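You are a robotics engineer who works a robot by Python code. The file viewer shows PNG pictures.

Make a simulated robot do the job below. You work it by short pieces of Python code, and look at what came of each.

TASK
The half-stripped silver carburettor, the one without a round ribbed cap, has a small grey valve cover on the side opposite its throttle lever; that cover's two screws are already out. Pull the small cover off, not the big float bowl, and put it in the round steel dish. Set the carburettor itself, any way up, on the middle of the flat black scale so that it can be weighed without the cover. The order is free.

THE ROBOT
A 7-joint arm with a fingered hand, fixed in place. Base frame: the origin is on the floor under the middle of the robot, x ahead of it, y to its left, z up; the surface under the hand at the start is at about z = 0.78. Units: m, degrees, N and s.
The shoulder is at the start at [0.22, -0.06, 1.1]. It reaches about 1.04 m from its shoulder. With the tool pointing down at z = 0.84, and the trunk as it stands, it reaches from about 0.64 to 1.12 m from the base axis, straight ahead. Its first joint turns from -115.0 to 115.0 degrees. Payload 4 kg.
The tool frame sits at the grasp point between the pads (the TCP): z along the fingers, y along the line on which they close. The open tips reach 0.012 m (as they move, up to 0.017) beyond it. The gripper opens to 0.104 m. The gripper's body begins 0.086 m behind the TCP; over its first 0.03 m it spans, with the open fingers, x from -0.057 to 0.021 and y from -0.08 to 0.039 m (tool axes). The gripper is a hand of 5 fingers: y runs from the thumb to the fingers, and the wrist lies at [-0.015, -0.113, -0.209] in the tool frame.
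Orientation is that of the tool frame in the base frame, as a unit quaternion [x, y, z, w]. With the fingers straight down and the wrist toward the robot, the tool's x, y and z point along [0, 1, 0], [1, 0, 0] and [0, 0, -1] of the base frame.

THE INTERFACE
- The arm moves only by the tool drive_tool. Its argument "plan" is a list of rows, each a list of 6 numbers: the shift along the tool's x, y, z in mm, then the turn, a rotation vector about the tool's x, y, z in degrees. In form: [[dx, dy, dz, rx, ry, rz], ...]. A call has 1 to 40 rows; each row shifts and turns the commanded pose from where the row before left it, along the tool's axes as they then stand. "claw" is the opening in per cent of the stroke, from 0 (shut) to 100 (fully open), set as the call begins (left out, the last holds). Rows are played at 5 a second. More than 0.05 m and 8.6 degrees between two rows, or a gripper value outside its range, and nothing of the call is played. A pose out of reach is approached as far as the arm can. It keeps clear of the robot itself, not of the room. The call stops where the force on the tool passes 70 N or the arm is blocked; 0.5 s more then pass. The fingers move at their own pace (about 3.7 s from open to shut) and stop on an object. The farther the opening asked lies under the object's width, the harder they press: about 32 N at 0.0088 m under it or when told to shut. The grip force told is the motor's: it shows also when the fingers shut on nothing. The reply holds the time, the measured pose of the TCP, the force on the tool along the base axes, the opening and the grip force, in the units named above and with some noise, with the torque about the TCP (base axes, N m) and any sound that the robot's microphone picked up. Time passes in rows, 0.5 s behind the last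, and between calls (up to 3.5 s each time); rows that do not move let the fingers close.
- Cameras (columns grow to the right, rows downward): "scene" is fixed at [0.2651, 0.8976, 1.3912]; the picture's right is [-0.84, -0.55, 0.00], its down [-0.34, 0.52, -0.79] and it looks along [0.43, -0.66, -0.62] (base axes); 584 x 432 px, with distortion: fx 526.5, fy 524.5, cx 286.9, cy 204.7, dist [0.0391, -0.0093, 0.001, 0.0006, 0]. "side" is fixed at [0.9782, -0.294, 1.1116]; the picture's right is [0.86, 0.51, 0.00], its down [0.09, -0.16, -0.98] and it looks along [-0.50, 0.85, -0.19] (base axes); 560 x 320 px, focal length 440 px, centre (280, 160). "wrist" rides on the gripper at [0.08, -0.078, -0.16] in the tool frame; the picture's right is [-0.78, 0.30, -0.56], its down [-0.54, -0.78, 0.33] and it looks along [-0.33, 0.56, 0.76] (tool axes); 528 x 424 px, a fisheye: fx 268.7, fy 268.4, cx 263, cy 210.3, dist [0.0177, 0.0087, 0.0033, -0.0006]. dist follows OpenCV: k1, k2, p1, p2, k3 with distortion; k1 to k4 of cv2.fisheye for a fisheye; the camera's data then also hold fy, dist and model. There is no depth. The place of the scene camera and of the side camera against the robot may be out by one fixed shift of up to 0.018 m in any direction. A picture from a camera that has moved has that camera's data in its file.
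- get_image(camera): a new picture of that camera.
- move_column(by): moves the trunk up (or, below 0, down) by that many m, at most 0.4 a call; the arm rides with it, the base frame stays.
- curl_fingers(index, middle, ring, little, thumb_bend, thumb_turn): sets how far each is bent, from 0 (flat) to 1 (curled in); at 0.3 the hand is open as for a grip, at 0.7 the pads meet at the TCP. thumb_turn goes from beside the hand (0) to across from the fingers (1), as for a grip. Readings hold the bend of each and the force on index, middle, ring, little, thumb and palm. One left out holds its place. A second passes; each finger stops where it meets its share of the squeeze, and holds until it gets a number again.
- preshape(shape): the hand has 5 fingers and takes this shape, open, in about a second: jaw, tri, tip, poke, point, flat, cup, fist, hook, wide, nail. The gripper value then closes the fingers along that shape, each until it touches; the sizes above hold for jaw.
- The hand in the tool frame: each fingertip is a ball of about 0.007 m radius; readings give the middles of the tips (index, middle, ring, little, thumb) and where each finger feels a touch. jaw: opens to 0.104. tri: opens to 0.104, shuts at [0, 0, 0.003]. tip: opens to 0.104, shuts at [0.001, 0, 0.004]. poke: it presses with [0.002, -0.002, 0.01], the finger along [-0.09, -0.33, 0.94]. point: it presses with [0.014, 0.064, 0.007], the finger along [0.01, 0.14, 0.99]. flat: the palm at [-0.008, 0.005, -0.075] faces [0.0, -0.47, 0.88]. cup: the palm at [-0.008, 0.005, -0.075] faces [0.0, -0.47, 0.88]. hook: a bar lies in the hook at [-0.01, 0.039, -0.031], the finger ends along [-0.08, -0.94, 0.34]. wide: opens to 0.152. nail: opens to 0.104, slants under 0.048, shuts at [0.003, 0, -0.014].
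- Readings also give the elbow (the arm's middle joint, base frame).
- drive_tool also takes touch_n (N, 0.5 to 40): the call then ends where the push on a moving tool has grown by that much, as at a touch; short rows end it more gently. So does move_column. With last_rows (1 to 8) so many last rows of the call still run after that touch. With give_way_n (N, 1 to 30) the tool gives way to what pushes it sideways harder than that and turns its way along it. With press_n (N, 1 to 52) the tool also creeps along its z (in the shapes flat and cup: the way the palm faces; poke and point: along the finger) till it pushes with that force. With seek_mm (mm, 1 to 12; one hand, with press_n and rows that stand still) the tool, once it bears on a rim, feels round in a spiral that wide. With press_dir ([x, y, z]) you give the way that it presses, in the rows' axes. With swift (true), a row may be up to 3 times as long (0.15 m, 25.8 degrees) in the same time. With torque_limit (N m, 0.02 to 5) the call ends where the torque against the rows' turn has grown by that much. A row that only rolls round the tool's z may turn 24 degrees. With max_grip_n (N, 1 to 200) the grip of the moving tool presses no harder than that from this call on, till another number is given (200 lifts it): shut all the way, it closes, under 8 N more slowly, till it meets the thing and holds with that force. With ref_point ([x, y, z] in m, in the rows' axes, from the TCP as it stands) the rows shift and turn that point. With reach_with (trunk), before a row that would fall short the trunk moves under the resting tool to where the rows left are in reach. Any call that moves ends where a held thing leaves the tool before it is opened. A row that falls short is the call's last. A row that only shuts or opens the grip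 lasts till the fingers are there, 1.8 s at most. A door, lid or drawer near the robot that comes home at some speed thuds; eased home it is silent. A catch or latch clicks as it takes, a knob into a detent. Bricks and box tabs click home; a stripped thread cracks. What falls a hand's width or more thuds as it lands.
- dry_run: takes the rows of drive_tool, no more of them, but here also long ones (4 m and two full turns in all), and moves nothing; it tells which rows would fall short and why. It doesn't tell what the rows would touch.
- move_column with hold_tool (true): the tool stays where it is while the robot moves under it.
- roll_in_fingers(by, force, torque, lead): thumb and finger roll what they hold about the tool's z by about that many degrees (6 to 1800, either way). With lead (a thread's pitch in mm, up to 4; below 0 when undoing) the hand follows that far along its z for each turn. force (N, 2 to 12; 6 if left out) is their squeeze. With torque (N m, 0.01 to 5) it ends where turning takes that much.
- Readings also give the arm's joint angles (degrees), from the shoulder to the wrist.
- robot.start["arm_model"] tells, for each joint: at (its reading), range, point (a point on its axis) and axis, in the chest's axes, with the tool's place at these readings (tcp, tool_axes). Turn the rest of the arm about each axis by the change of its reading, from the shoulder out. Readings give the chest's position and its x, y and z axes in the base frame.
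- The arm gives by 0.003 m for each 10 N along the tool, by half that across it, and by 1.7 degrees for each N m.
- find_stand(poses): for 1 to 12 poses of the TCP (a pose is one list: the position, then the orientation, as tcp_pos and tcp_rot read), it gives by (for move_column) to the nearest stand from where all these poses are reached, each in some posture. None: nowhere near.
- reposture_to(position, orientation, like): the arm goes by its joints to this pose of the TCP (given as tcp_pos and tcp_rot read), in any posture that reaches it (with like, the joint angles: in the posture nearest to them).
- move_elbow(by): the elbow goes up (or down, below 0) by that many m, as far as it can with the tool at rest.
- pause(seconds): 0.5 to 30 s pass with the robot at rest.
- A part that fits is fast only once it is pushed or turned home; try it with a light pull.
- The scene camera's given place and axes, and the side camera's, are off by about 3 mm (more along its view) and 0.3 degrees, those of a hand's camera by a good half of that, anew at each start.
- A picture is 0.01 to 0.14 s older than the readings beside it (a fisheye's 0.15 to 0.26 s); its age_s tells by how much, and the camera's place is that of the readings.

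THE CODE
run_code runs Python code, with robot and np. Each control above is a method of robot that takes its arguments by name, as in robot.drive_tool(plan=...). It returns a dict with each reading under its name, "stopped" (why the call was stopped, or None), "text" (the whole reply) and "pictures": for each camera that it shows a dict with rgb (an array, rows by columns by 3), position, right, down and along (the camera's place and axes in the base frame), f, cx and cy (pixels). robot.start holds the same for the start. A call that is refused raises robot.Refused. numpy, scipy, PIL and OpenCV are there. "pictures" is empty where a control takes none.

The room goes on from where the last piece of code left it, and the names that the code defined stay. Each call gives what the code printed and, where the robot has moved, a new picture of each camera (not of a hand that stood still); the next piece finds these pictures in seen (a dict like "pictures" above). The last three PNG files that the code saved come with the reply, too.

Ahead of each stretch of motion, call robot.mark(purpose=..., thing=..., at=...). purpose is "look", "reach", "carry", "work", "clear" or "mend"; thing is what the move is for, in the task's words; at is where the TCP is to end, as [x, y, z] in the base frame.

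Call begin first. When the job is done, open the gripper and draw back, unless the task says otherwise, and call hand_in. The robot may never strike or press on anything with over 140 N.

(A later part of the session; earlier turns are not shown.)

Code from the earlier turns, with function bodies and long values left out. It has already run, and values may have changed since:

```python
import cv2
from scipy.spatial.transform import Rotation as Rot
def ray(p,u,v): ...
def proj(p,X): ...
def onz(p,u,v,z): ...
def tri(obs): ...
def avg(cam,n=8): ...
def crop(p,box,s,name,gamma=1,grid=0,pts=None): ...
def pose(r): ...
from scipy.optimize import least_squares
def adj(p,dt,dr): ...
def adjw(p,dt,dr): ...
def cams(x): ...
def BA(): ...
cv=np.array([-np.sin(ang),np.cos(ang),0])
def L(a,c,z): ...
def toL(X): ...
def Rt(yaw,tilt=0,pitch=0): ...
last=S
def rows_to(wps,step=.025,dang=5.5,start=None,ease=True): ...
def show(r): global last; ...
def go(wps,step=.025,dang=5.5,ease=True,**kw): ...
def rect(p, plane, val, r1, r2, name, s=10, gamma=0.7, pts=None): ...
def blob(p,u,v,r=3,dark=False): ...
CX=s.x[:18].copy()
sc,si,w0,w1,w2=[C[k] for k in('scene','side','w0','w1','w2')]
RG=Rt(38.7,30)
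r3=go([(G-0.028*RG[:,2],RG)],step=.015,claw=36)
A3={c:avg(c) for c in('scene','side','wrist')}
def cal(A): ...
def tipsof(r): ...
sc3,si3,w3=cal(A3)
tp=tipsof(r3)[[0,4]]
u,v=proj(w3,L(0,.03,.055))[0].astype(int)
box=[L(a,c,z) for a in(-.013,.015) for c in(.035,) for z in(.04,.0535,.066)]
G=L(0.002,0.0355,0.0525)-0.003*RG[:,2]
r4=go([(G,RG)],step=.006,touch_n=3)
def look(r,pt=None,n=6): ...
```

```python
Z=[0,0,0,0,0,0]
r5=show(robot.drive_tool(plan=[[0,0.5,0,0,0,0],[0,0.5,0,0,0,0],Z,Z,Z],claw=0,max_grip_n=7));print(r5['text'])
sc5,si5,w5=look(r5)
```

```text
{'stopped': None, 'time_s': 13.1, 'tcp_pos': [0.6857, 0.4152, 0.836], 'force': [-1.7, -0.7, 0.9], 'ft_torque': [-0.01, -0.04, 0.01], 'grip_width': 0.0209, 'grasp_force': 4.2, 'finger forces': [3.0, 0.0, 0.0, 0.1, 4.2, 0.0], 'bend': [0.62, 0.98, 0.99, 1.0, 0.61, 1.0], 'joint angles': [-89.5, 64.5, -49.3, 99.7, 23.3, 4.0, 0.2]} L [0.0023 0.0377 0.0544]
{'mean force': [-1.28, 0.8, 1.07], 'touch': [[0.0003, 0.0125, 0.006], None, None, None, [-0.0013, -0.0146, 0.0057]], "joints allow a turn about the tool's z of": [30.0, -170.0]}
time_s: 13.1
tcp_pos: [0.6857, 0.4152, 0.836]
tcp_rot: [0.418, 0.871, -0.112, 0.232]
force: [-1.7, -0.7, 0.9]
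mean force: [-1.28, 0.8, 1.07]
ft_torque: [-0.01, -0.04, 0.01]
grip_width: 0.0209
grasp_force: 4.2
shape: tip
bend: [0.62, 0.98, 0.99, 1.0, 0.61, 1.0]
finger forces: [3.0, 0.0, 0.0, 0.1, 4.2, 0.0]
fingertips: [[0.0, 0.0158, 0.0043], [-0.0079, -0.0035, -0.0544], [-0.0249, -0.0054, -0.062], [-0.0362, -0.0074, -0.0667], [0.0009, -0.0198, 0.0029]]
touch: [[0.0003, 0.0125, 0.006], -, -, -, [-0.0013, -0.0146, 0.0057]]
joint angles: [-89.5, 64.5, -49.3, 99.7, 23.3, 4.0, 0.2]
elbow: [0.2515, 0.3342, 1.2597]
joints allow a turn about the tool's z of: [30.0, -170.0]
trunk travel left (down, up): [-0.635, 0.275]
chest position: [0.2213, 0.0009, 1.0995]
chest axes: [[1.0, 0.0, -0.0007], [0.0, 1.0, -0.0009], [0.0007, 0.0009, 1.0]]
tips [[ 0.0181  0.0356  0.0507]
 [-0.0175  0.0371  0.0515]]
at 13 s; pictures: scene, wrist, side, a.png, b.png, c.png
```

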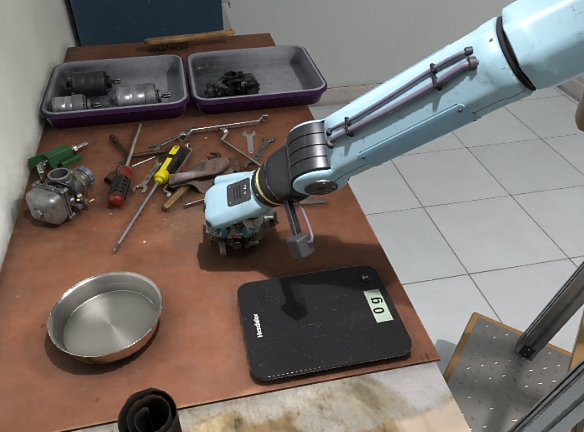

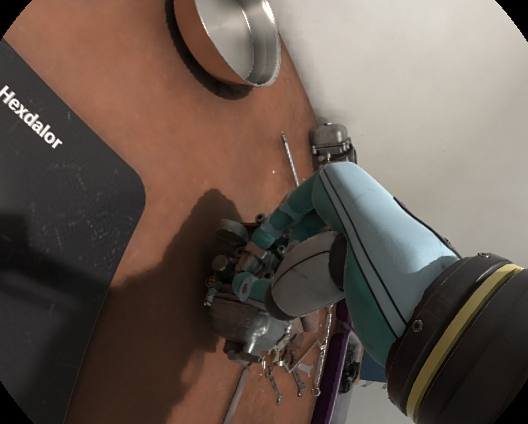

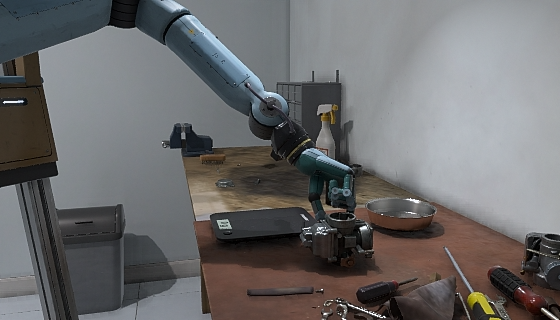

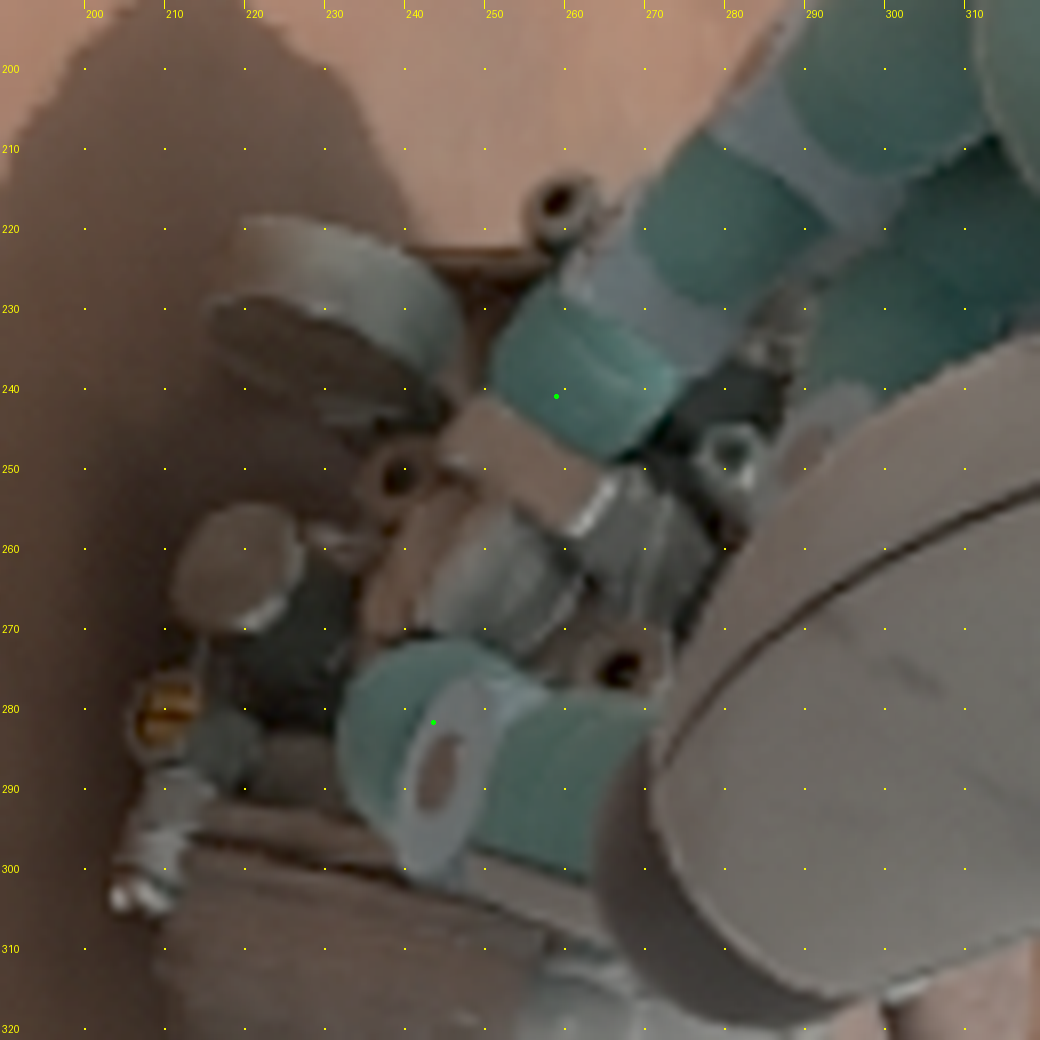

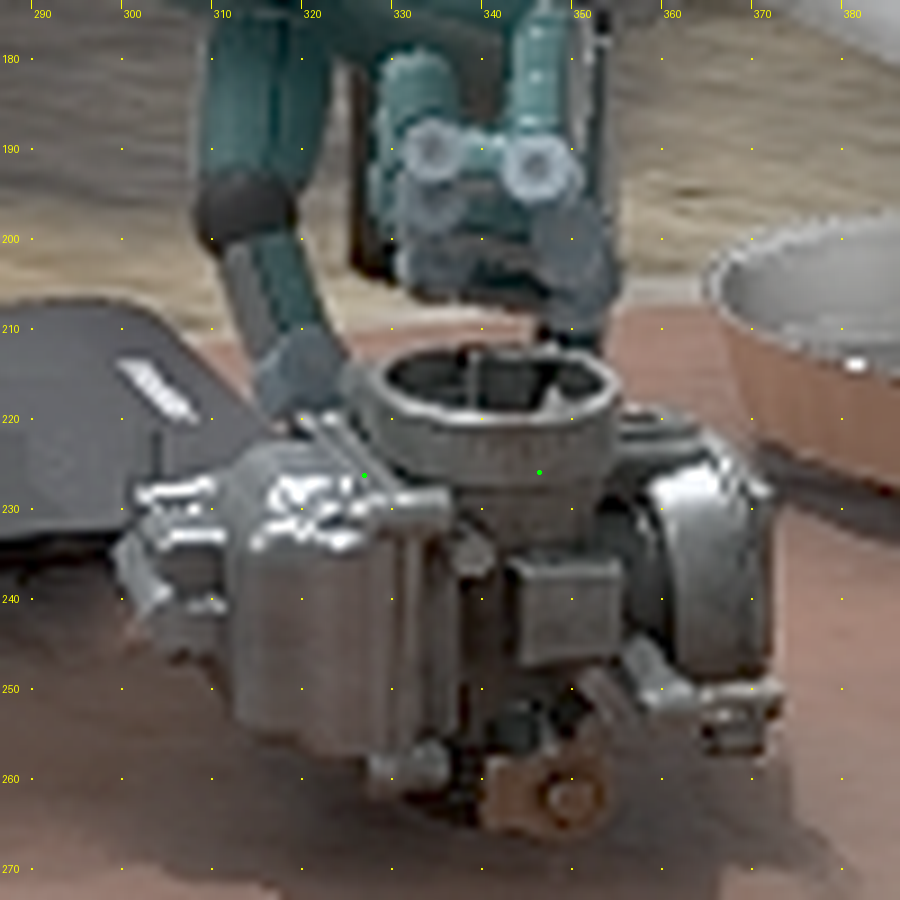

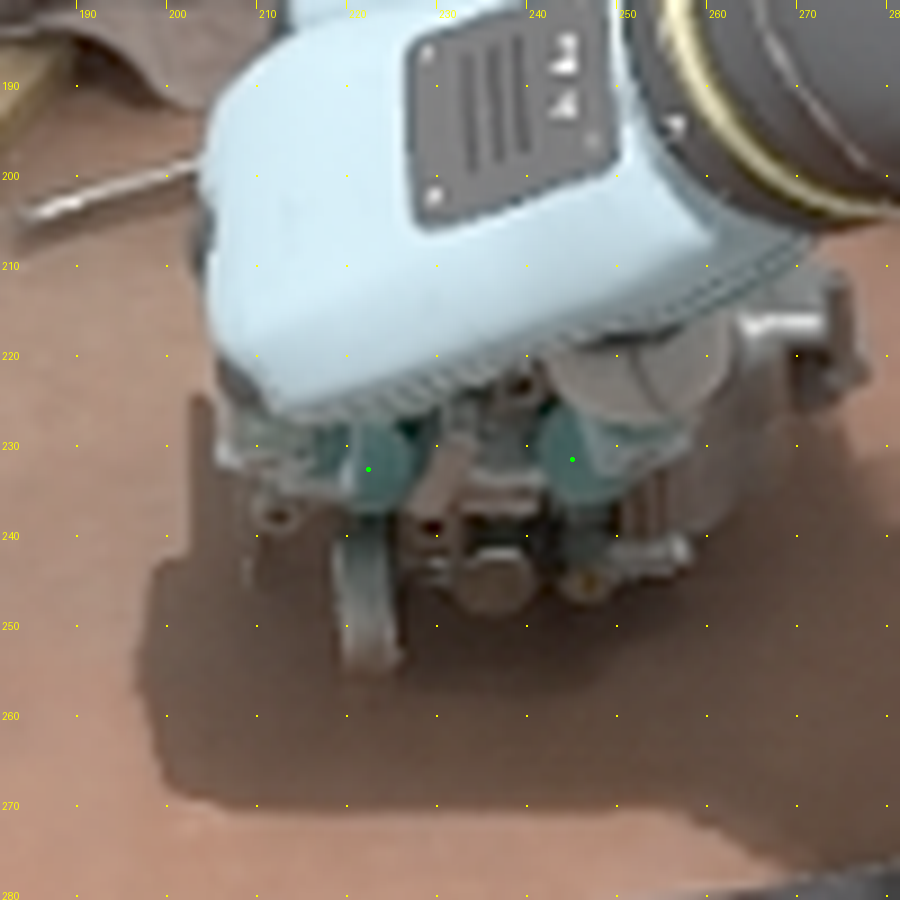

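```python
c2=Rot.from_euler('z',4,degrees=True).apply(cv)
t,R=pose(last)
robot.mark(purpose='work',thing='small grey valve cover',at=(t+0.010*c2).tolist())
d=(R.T@c2)
r6=show(robot.drive_tool(plan=[Z]+[[*(d*k),0,0,0] for k in(.6,.8,1,1,1.2,1.2,1.4,1.4,1.4)]+[Z,Z],claw=0,max_grip_n=12));print(r6['text'])
sc6,si6,w6=look(r6)
```

```text
{'stopped': None, 'time_s': 15.7, 'tcp_pos': [0.6795, 0.4236, 0.8371], 'force': [0.5, -0.3, 0.1], 'ft_torque': [0.0, -0.01, 0.01], 'grip_width': 0.0223, 'grasp_force': 5.3, 'finger forces': [4.2, 0.0, 0.0, 0.0, 5.1, 0.0], 'bend': [0.63, 1.0, 1.0, 1.0, 0.61, 1.0], 'joint angles': [-90.8, 65.0, -49.9, 99.4, 23.6, 4.9, 0.9]} L [0.0027 0.0482 0.0555]
{'mean force': [0.23, -0.1, 0.02], 'touch': [[0.0012, 0.0104, 0.006], None, None, None, [-0.0006, -0.0136, 0.0044]], "joints allow a turn about the tool's z of": [20.0, -170.0], 'heard': 'pop'}
time_s: 15.7
tcp_pos: [0.6795, 0.4236, 0.8371]
tcp_rot: [0.417, 0.872, -0.111, 0.232]
force: [0.5, -0.3, 0.1]
mean force: [0.23, -0.1, 0.02]
ft_torque: [0.0, -0.01, 0.01]
grip_width: 0.0223
grasp_force: 5.3
shape: tip
bend: [0.63, 1.0, 1.0, 1.0, 0.61, 1.0]
finger forces: [4.2, 0.0, 0.0, 0.0, 5.1, 0.0]
fingertips: [[0.0, 0.0158, 0.0043], [-0.0086, -0.003, -0.058], [-0.0256, -0.0045, -0.0652], [-0.0372, -0.0063, -0.0693], [0.0005, -0.0185, 0.0016]]
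touch: [[0.0012, 0.0104, 0.006], -, -, -, [-0.0006, -0.0136, 0.0044]]
joint angles: [-90.8, 65.0, -49.9, 99.4, 23.6, 4.9, 0.9]
elbow: [0.242, 0.3371, 1.2553]
joints allow a turn about the tool's z of: [20.0, -170.0]
trunk travel left (down, up): [-0.635, 0.275]
chest position: [0.2214, 0.0009, 1.0995]
chest axes: [[1.0, 0.0, -0.0007], [0.0, 1.0, -0.0009], [0.0007, 0.0009, 1.0]]
heard: pop
tips [[ 0.0185  0.0461  0.0518]
 [-0.0158  0.0478  0.0539]]
at 16 s; pictures: scene, wrist, side, a.png, b.png, c.png
```

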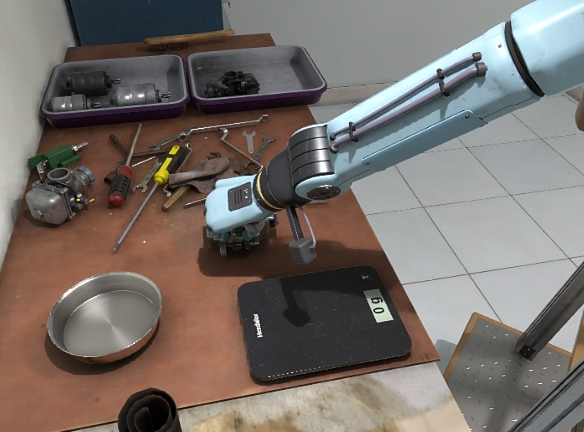

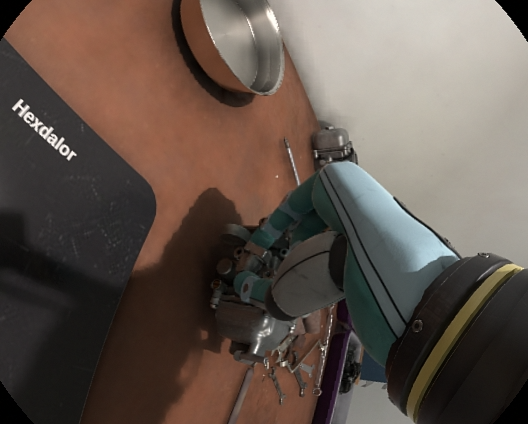

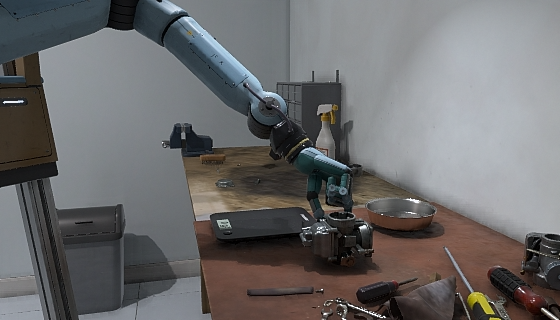

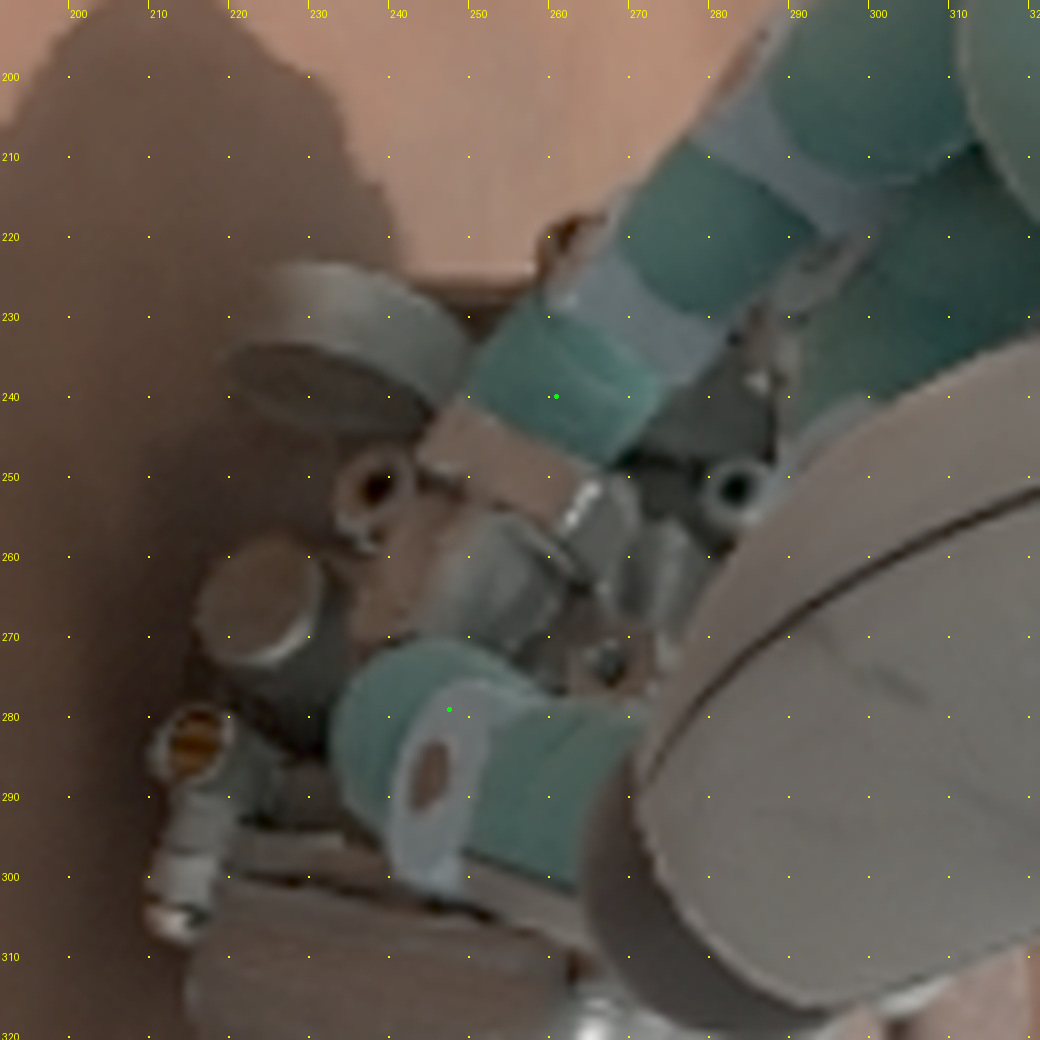

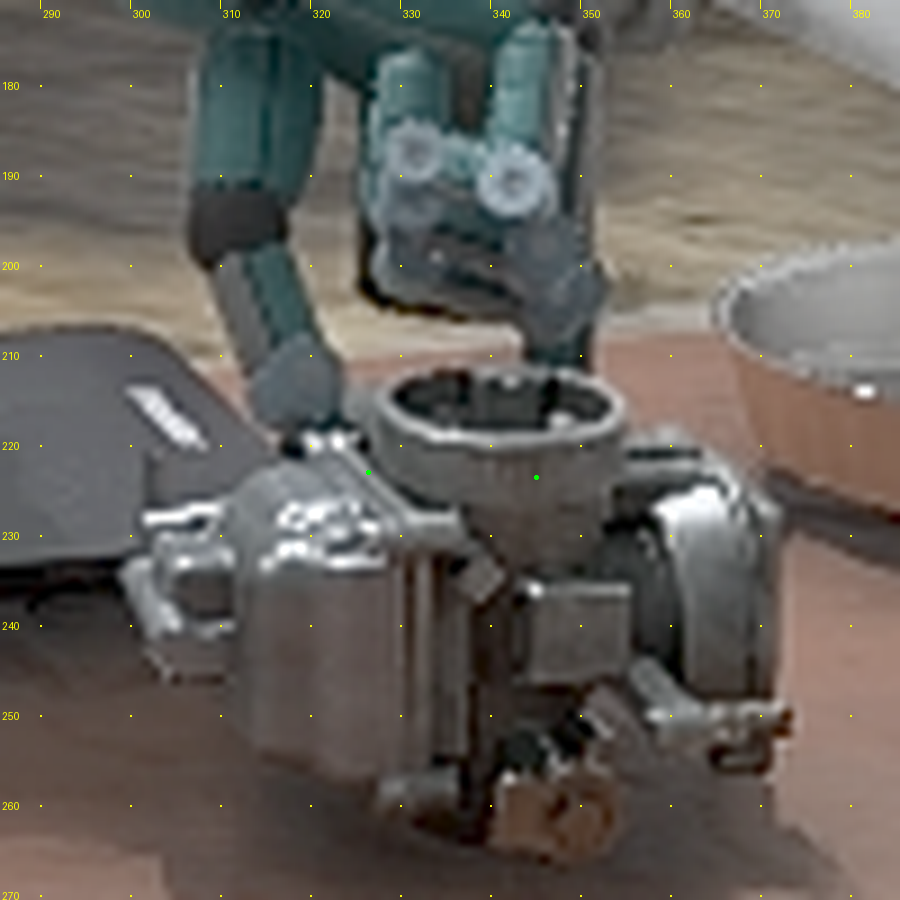

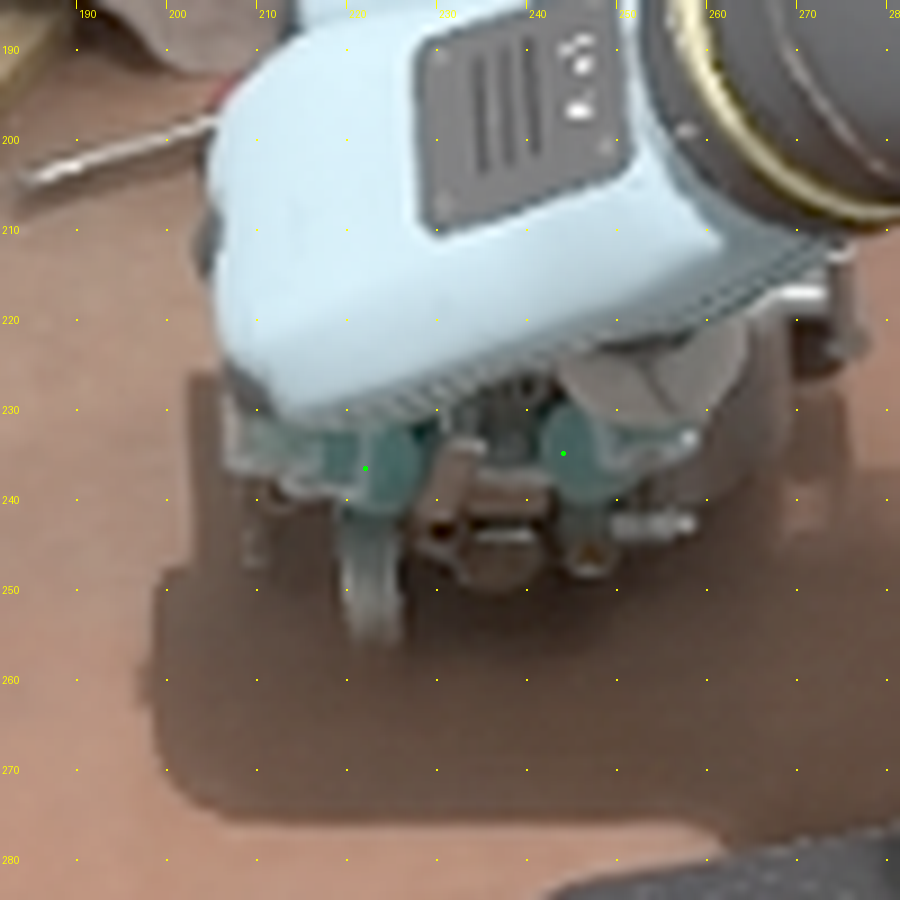

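```python
th=np.linspace(0,2*np.pi,36,endpoint=False)
obs=[(sc,[(48,325),(60,297),(85,279),(120,272),(150,282),(161,303),(152,332),(125,352),(95,359),(62,349)]),(si,[(365,205),(436,209),(400,197.5),(405,217)])]
def resd(x):
    tt=np.linspace(0,2*np.pi,720);P=np.stack([x[0]+x[3]*np.cos(tt),x[1]+x[3]*np.sin(tt),x[2]+0*tt],1);r=[]
    for p,l in obs:
        q=proj(p,P).astype(np.float32)
        for uv in l:r.append(cv2.pointPolygonTest(q[:,None],(float(uv[0]),float(uv[1])),True))
    return r
f=least_squares(resd,[.743,.626,.818,.076],diff_step=1e-3);DISH=f.x;print(DISH,f.fun)
ring=np.stack([DISH[0]+DISH[3]*np.cos(th),DISH[1]+DISH[3]*np.sin(th),DISH[2]+0*th],1)
fl=np.stack([DISH[0]+.062*np.cos(th),DISH[1]+.062*np.sin(th),.784+0*th],1)
crop(w1,(70,20,210,130),7,'a.png',.8,10,np.vstack([ring,fl]))
rect(w0,'z',.056,(60,-80),(-70,30),'b.png',s=8)
rect(si,'c',-.024,(-80,60),(95,-10),'c.png',s=8,gamma=.55)
t,R=pose(last)
D=np.array([DISH[0],DISH[1],0])
wp=[(t+0.016*c2,None),(t+0.05*c2+[0,0,.022],Rt(38.7,27)),(D+[-.035,-.055,.872],Rt(38.7,8)),(D+[0,0,.84],Rt(38.7,-3)),(D+[0,0,.812],Rt(38.7,-5))]
print(robot.dry_run(plan=rows_to(wp))['text'])
print(robot.dry_run(plan=rows_to(wp+[(D+[0,0,.9],None),(L(0,0,.13),Rt(134)),(L(0,0,.055),None),(L(0,0,.12),None),([.502,.46,.9],None),([.502,.46,.855],None)],step=.045,dang=8))['text'])
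```

```text
[0.7372 0.628  0.8212 0.0744] [ 0.524  -1.1487 -1.504  -0.4583  1.0878  1.3321 -1.6211 -1.8237 -0.9298  2.1874  0.948  -0.141   0.074   0.2693]
every row is in reach
fingertips at the last pose, as now bent (base frame): [[0.75, 0.638, 0.806], [0.743, 0.616, 0.868], [0.753, 0.601, 0.873], [0.76, 0.591, 0.877], [0.722, 0.616, 0.809]]
every row is in reach
fingertips at the last pose, as now bent (base frame): [[0.491, 0.472, 0.85], [0.51, 0.464, 0.912], [0.524, 0.474, 0.919], [0.533, 0.482, 0.924], [0.515, 0.447, 0.852]]
at 16 s; pictures: scene, wrist, side, a.png, b.png, c.png
```

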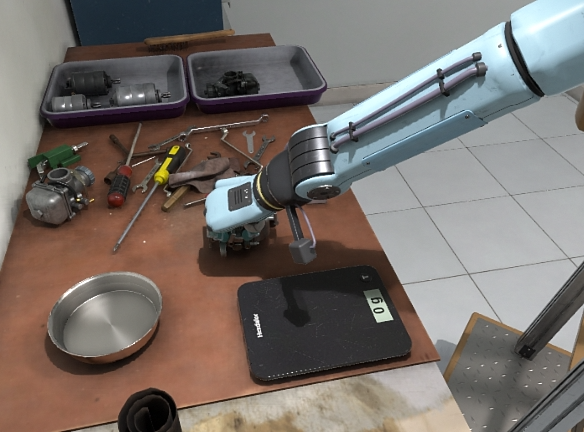

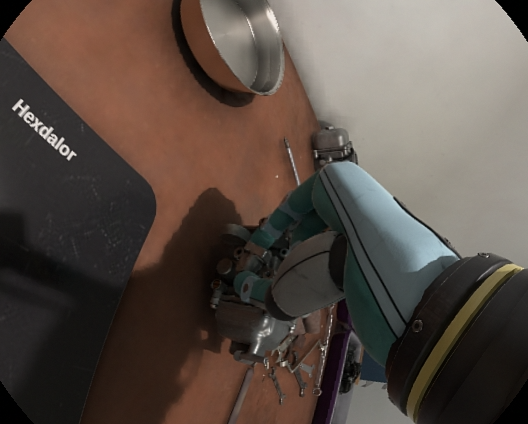

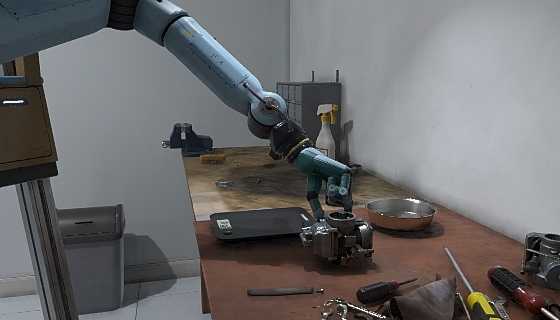

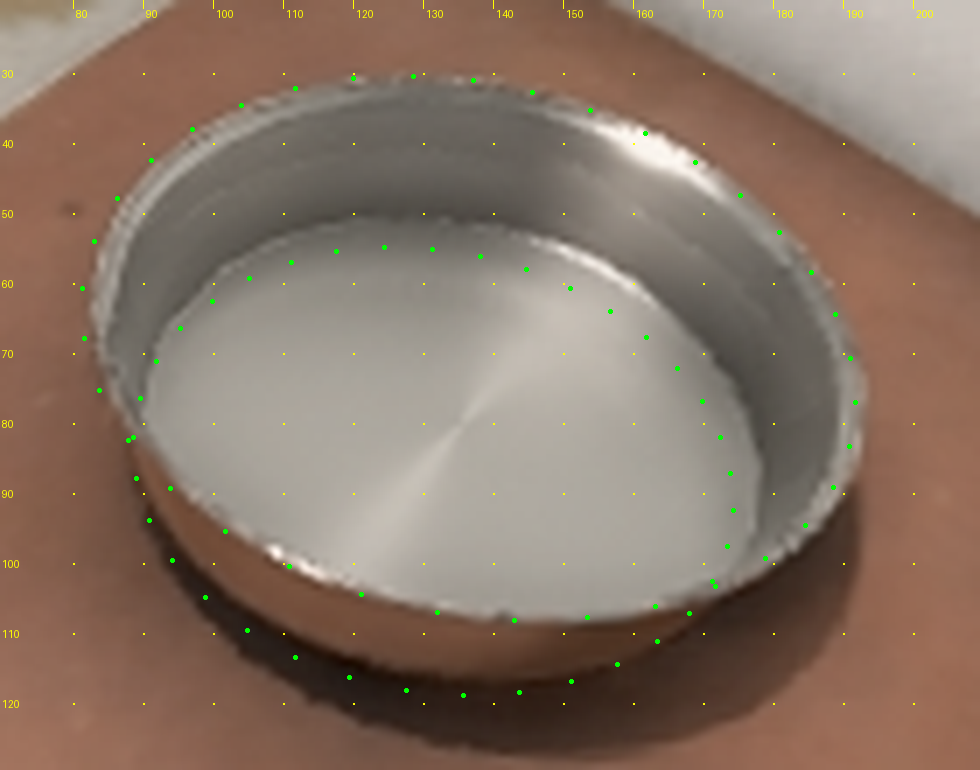

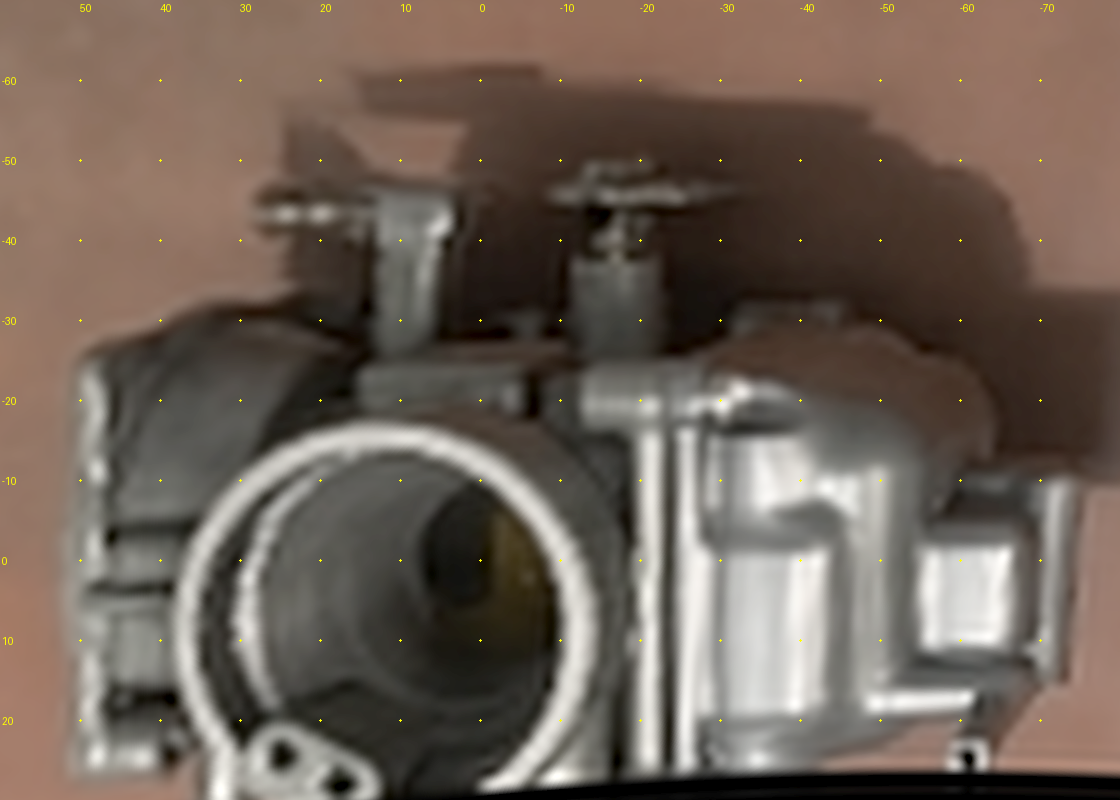

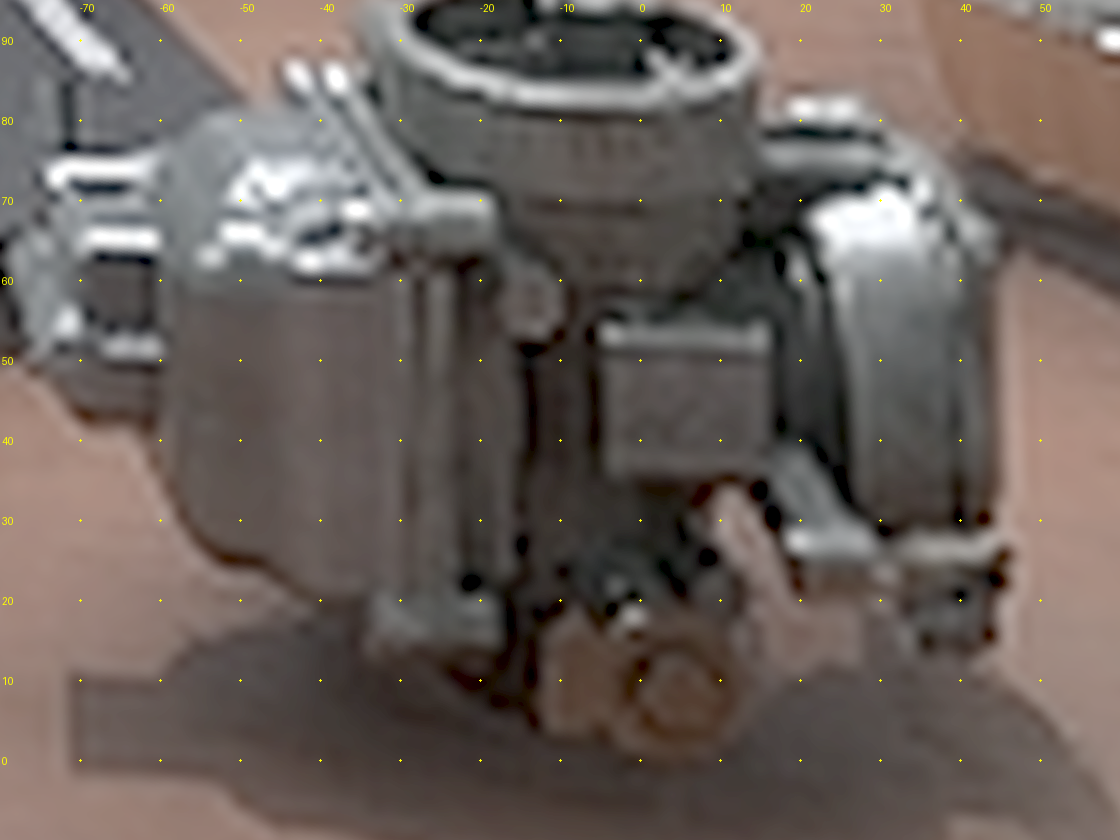

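```python
print(tri([(w1,135.7,80.5),(sc,110.5,324)]))
D=np.array([.738,.627,0])
robot.mark(purpose='carry',thing='small grey valve cover',at=[.738,.627,.81])
t,R=pose(last)
pre=[[*(d*k),0,0,0] for k in(2,3.5,5,6.5)]
wp=[(t+0.05*c2+[0,0,.016],Rt(38.7,27)),(D+[-.035,-.065,.872],Rt(38.7,8)),(D+[0,-.004,.848],Rt(38.7,-3)),(D+[0,0,.821],Rt(38.7,-6))]
rows=pre+rows_to(wp,.022,5,start=(t+.017*c2,R))
r7=show(robot.drive_tool(plan=rows));print(r7['fingertips'])
sc7,si7,w7=look(r7)
```

```text
(array([0.7392, 0.6264, 0.7924]), [0.0001, 0.0001])
{'stopped': None, 'time_s': 19.8, 'tcp_pos': [0.7393, 0.6268, 0.8194], 'force': [-0.8, -1.0, 1.7], 'ft_torque': [0.0, 0.02, 0.01], 'grip_width': 0.02, 'grasp_force': 5.9, 'finger forces': [4.4, 0.0, 0.0, 0.0, 5.5, 0.0], 'bend': [0.63, 1.0, 1.0, 1.0, 0.62, 1.0], 'joint angles': [-61.6, 71.0, -21.4, 55.8, 35.4, 20.2, -5.5]} L [0.1764 0.1694 0.0378]
{'touch': [[0.001, 0.0112, 0.0056], None, None, None, [-0.0007, -0.0132, 0.0047]], "joints allow a turn about the tool's z of": [50.0, -60.0]}
[[0.0, 0.0158, 0.0043], [-0.0086, -0.003, -0.058], [-0.0256, -0.0045, -0.0652], [-0.0372, -0.0063, -0.0693], [-0.0006, -0.0188, 0.0036]]
tips [[0.1922 0.1698 0.0335]
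 [0.1576 0.1691 0.0342]]
at 20 s; pictures: scene, wrist, side, a.png, b.png, c.png
```

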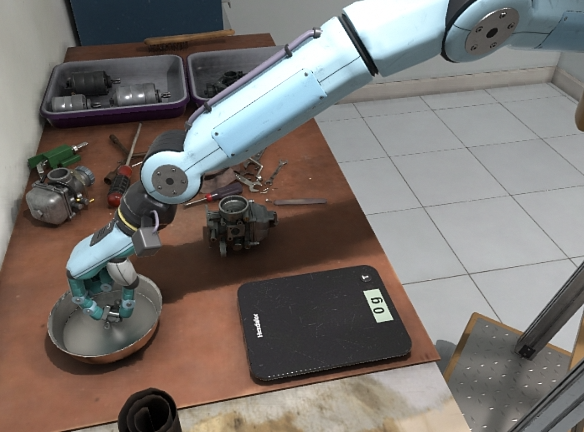

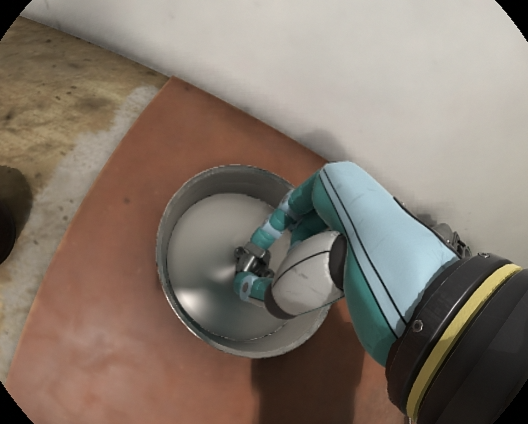

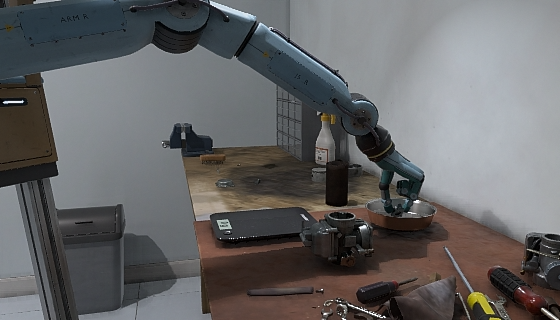

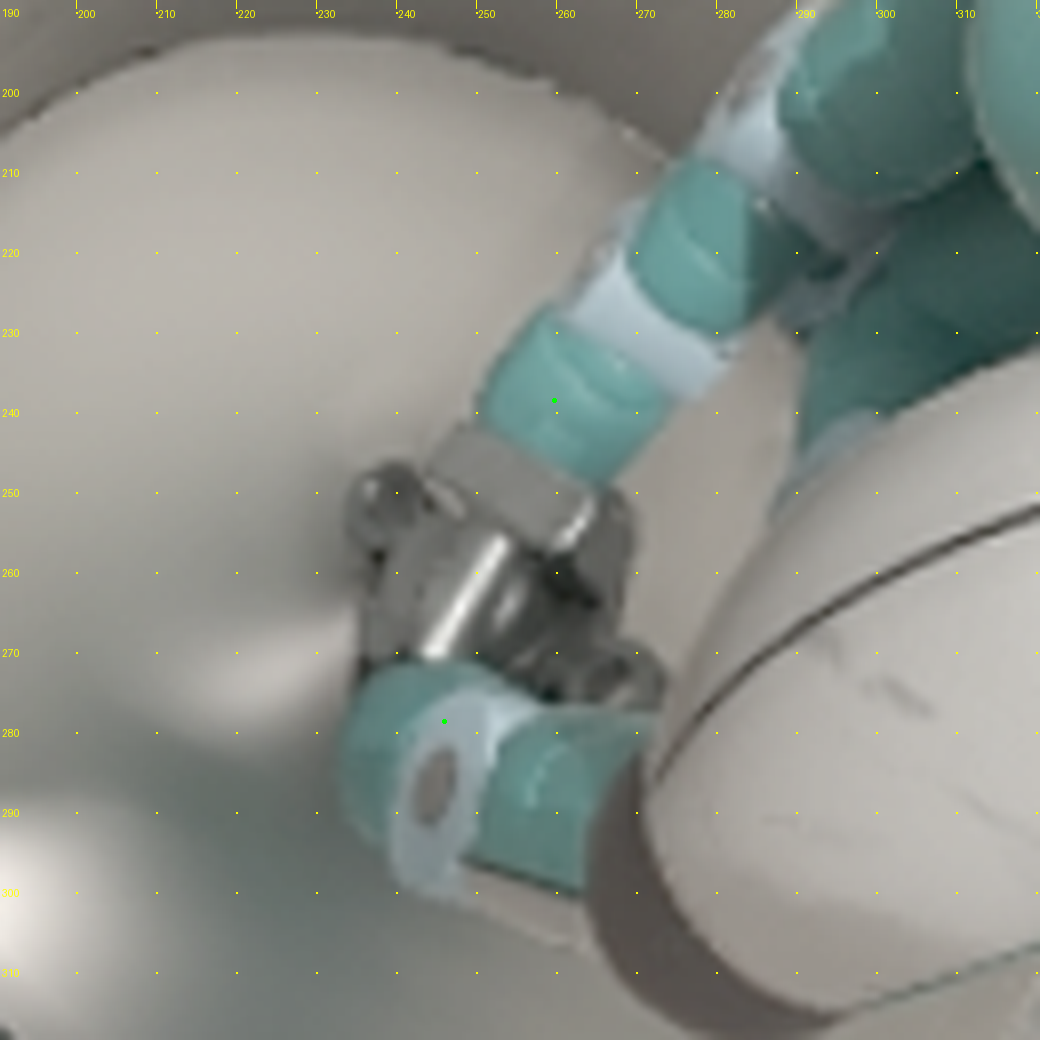

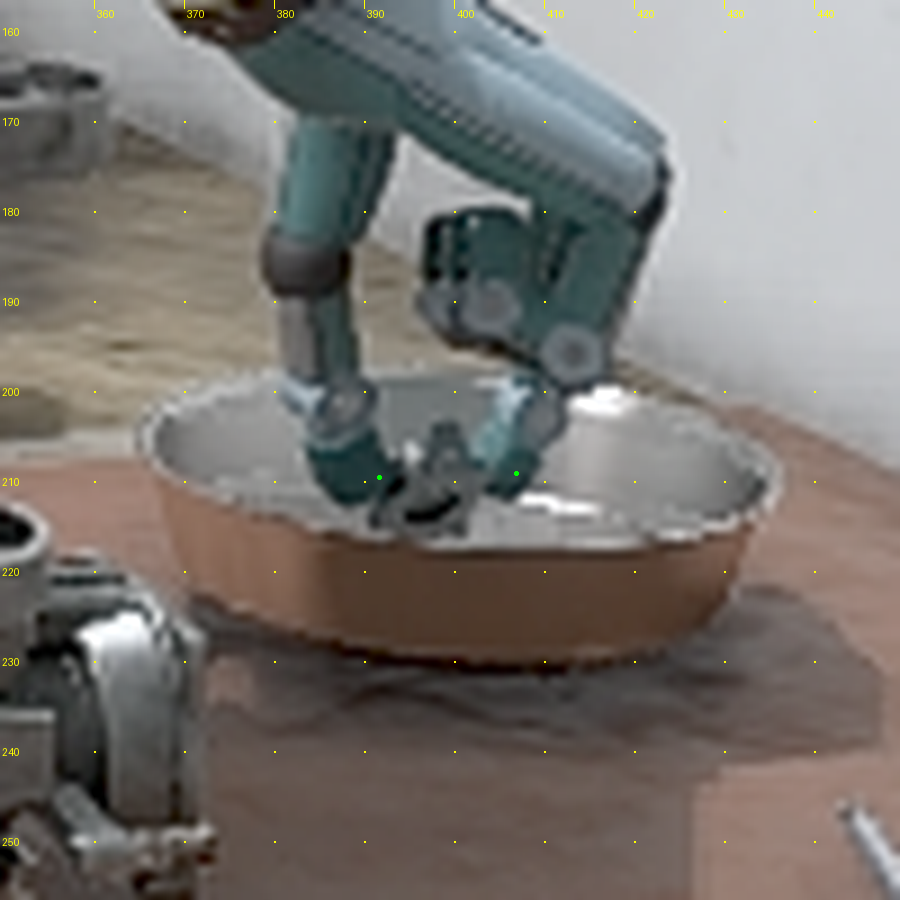

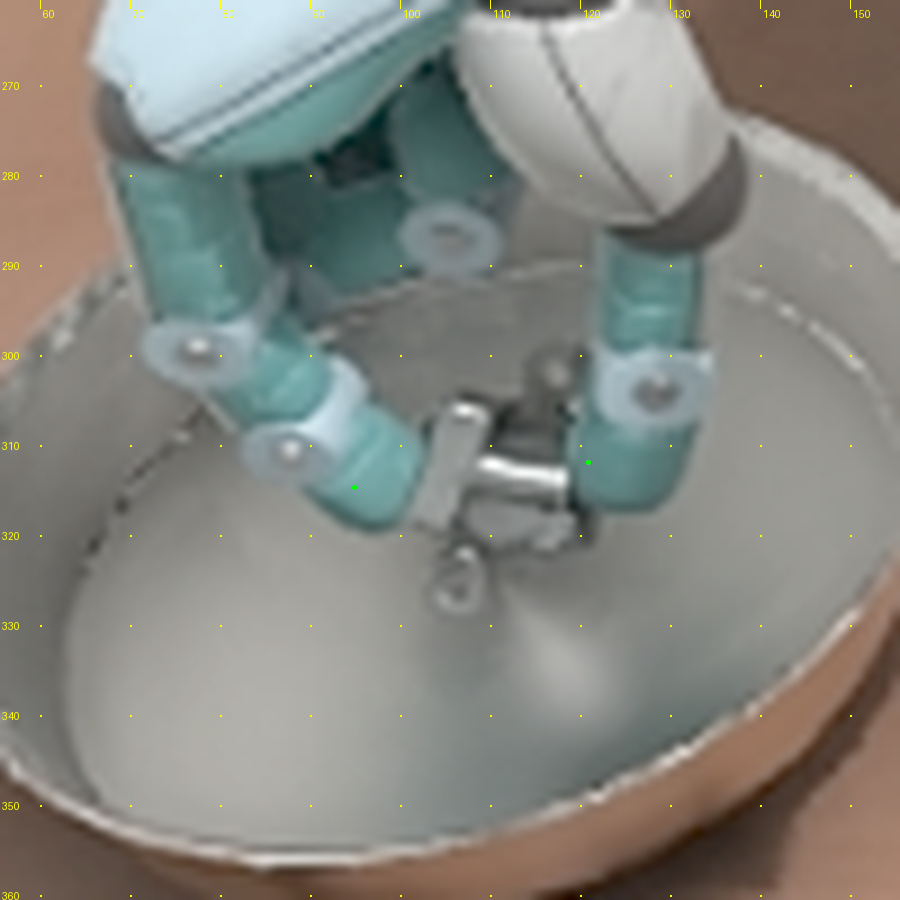

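```python
t,R=pose(last);dn=R.T@np.array([0,0,-1.])
r8=show(robot.drive_tool(plan=[[*(dn*1.5),0,0,0]]*7,touch_n=1.5))
```

```text
{'stopped': "stopped in row 3: the force on the tool changed by as much as was asked; the commanded pose now lies on the row's line, as far along as the tool got", 'time_s': 20.8, 'tcp_pos': [0.7393, 0.6269, 0.8192], 'force': [0.8, -0.2, 0.7], 'ft_torque': [-0.03, 0.03, -0.03], 'grip_width': 0.0211, 'grasp_force': 7.8, 'finger forces': [6.5, 0.0, 0.0, 0.0, 7.7, 0.0], 'bend': [0.63, 1.0, 1.0, 1.0, 0.62, 1.0], 'joint angles': [-61.6, 71.0, -21.4, 55.8, 35.4, 20.2, -5.4]} L [0.1765 0.1694 0.0376]
{'touch': [[0.0007, 0.0104, 0.0047], None, None, None, [-0.0005, -0.0132, 0.0043]], "joints allow a turn about the tool's z of": [50.0, -60.0], 'stopped in row 3': "the force on the tool changed by as much as was asked; the commanded pose now lies on the row's line, as far along as the tool got"}
at 21 s; pictures: scene, wrist, side
```

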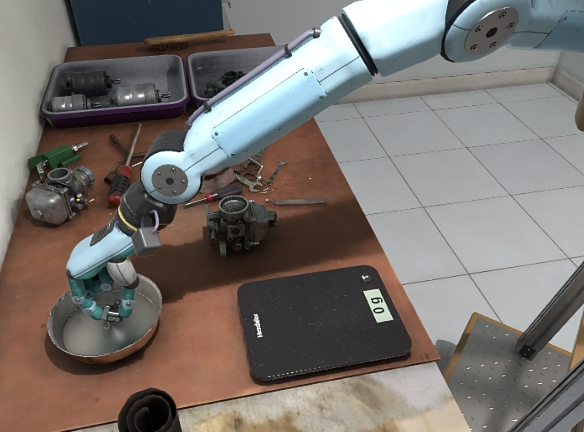

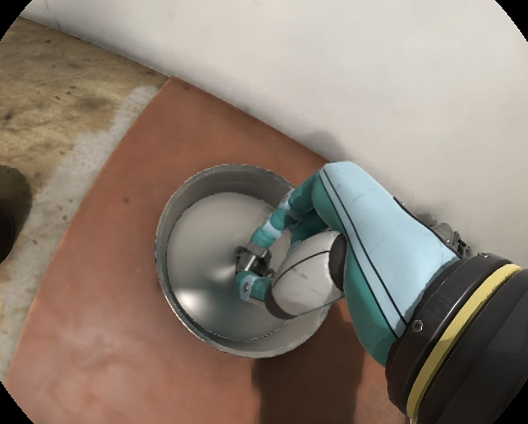

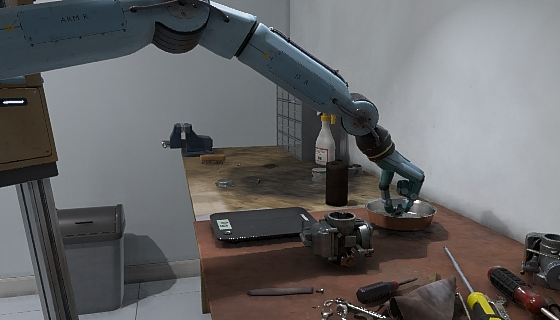

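```python
crop(sc7,(195,185,285,270),12,'a.png',0.6,10)
crop(si7,(290,200,390,285),11,'b.png',0.6,10)
crop(sc7,(225,250,425,395),5,'c.png',0.6,10)
```

```text
at 21 s; pictures: a.png, b.png, c.png
```

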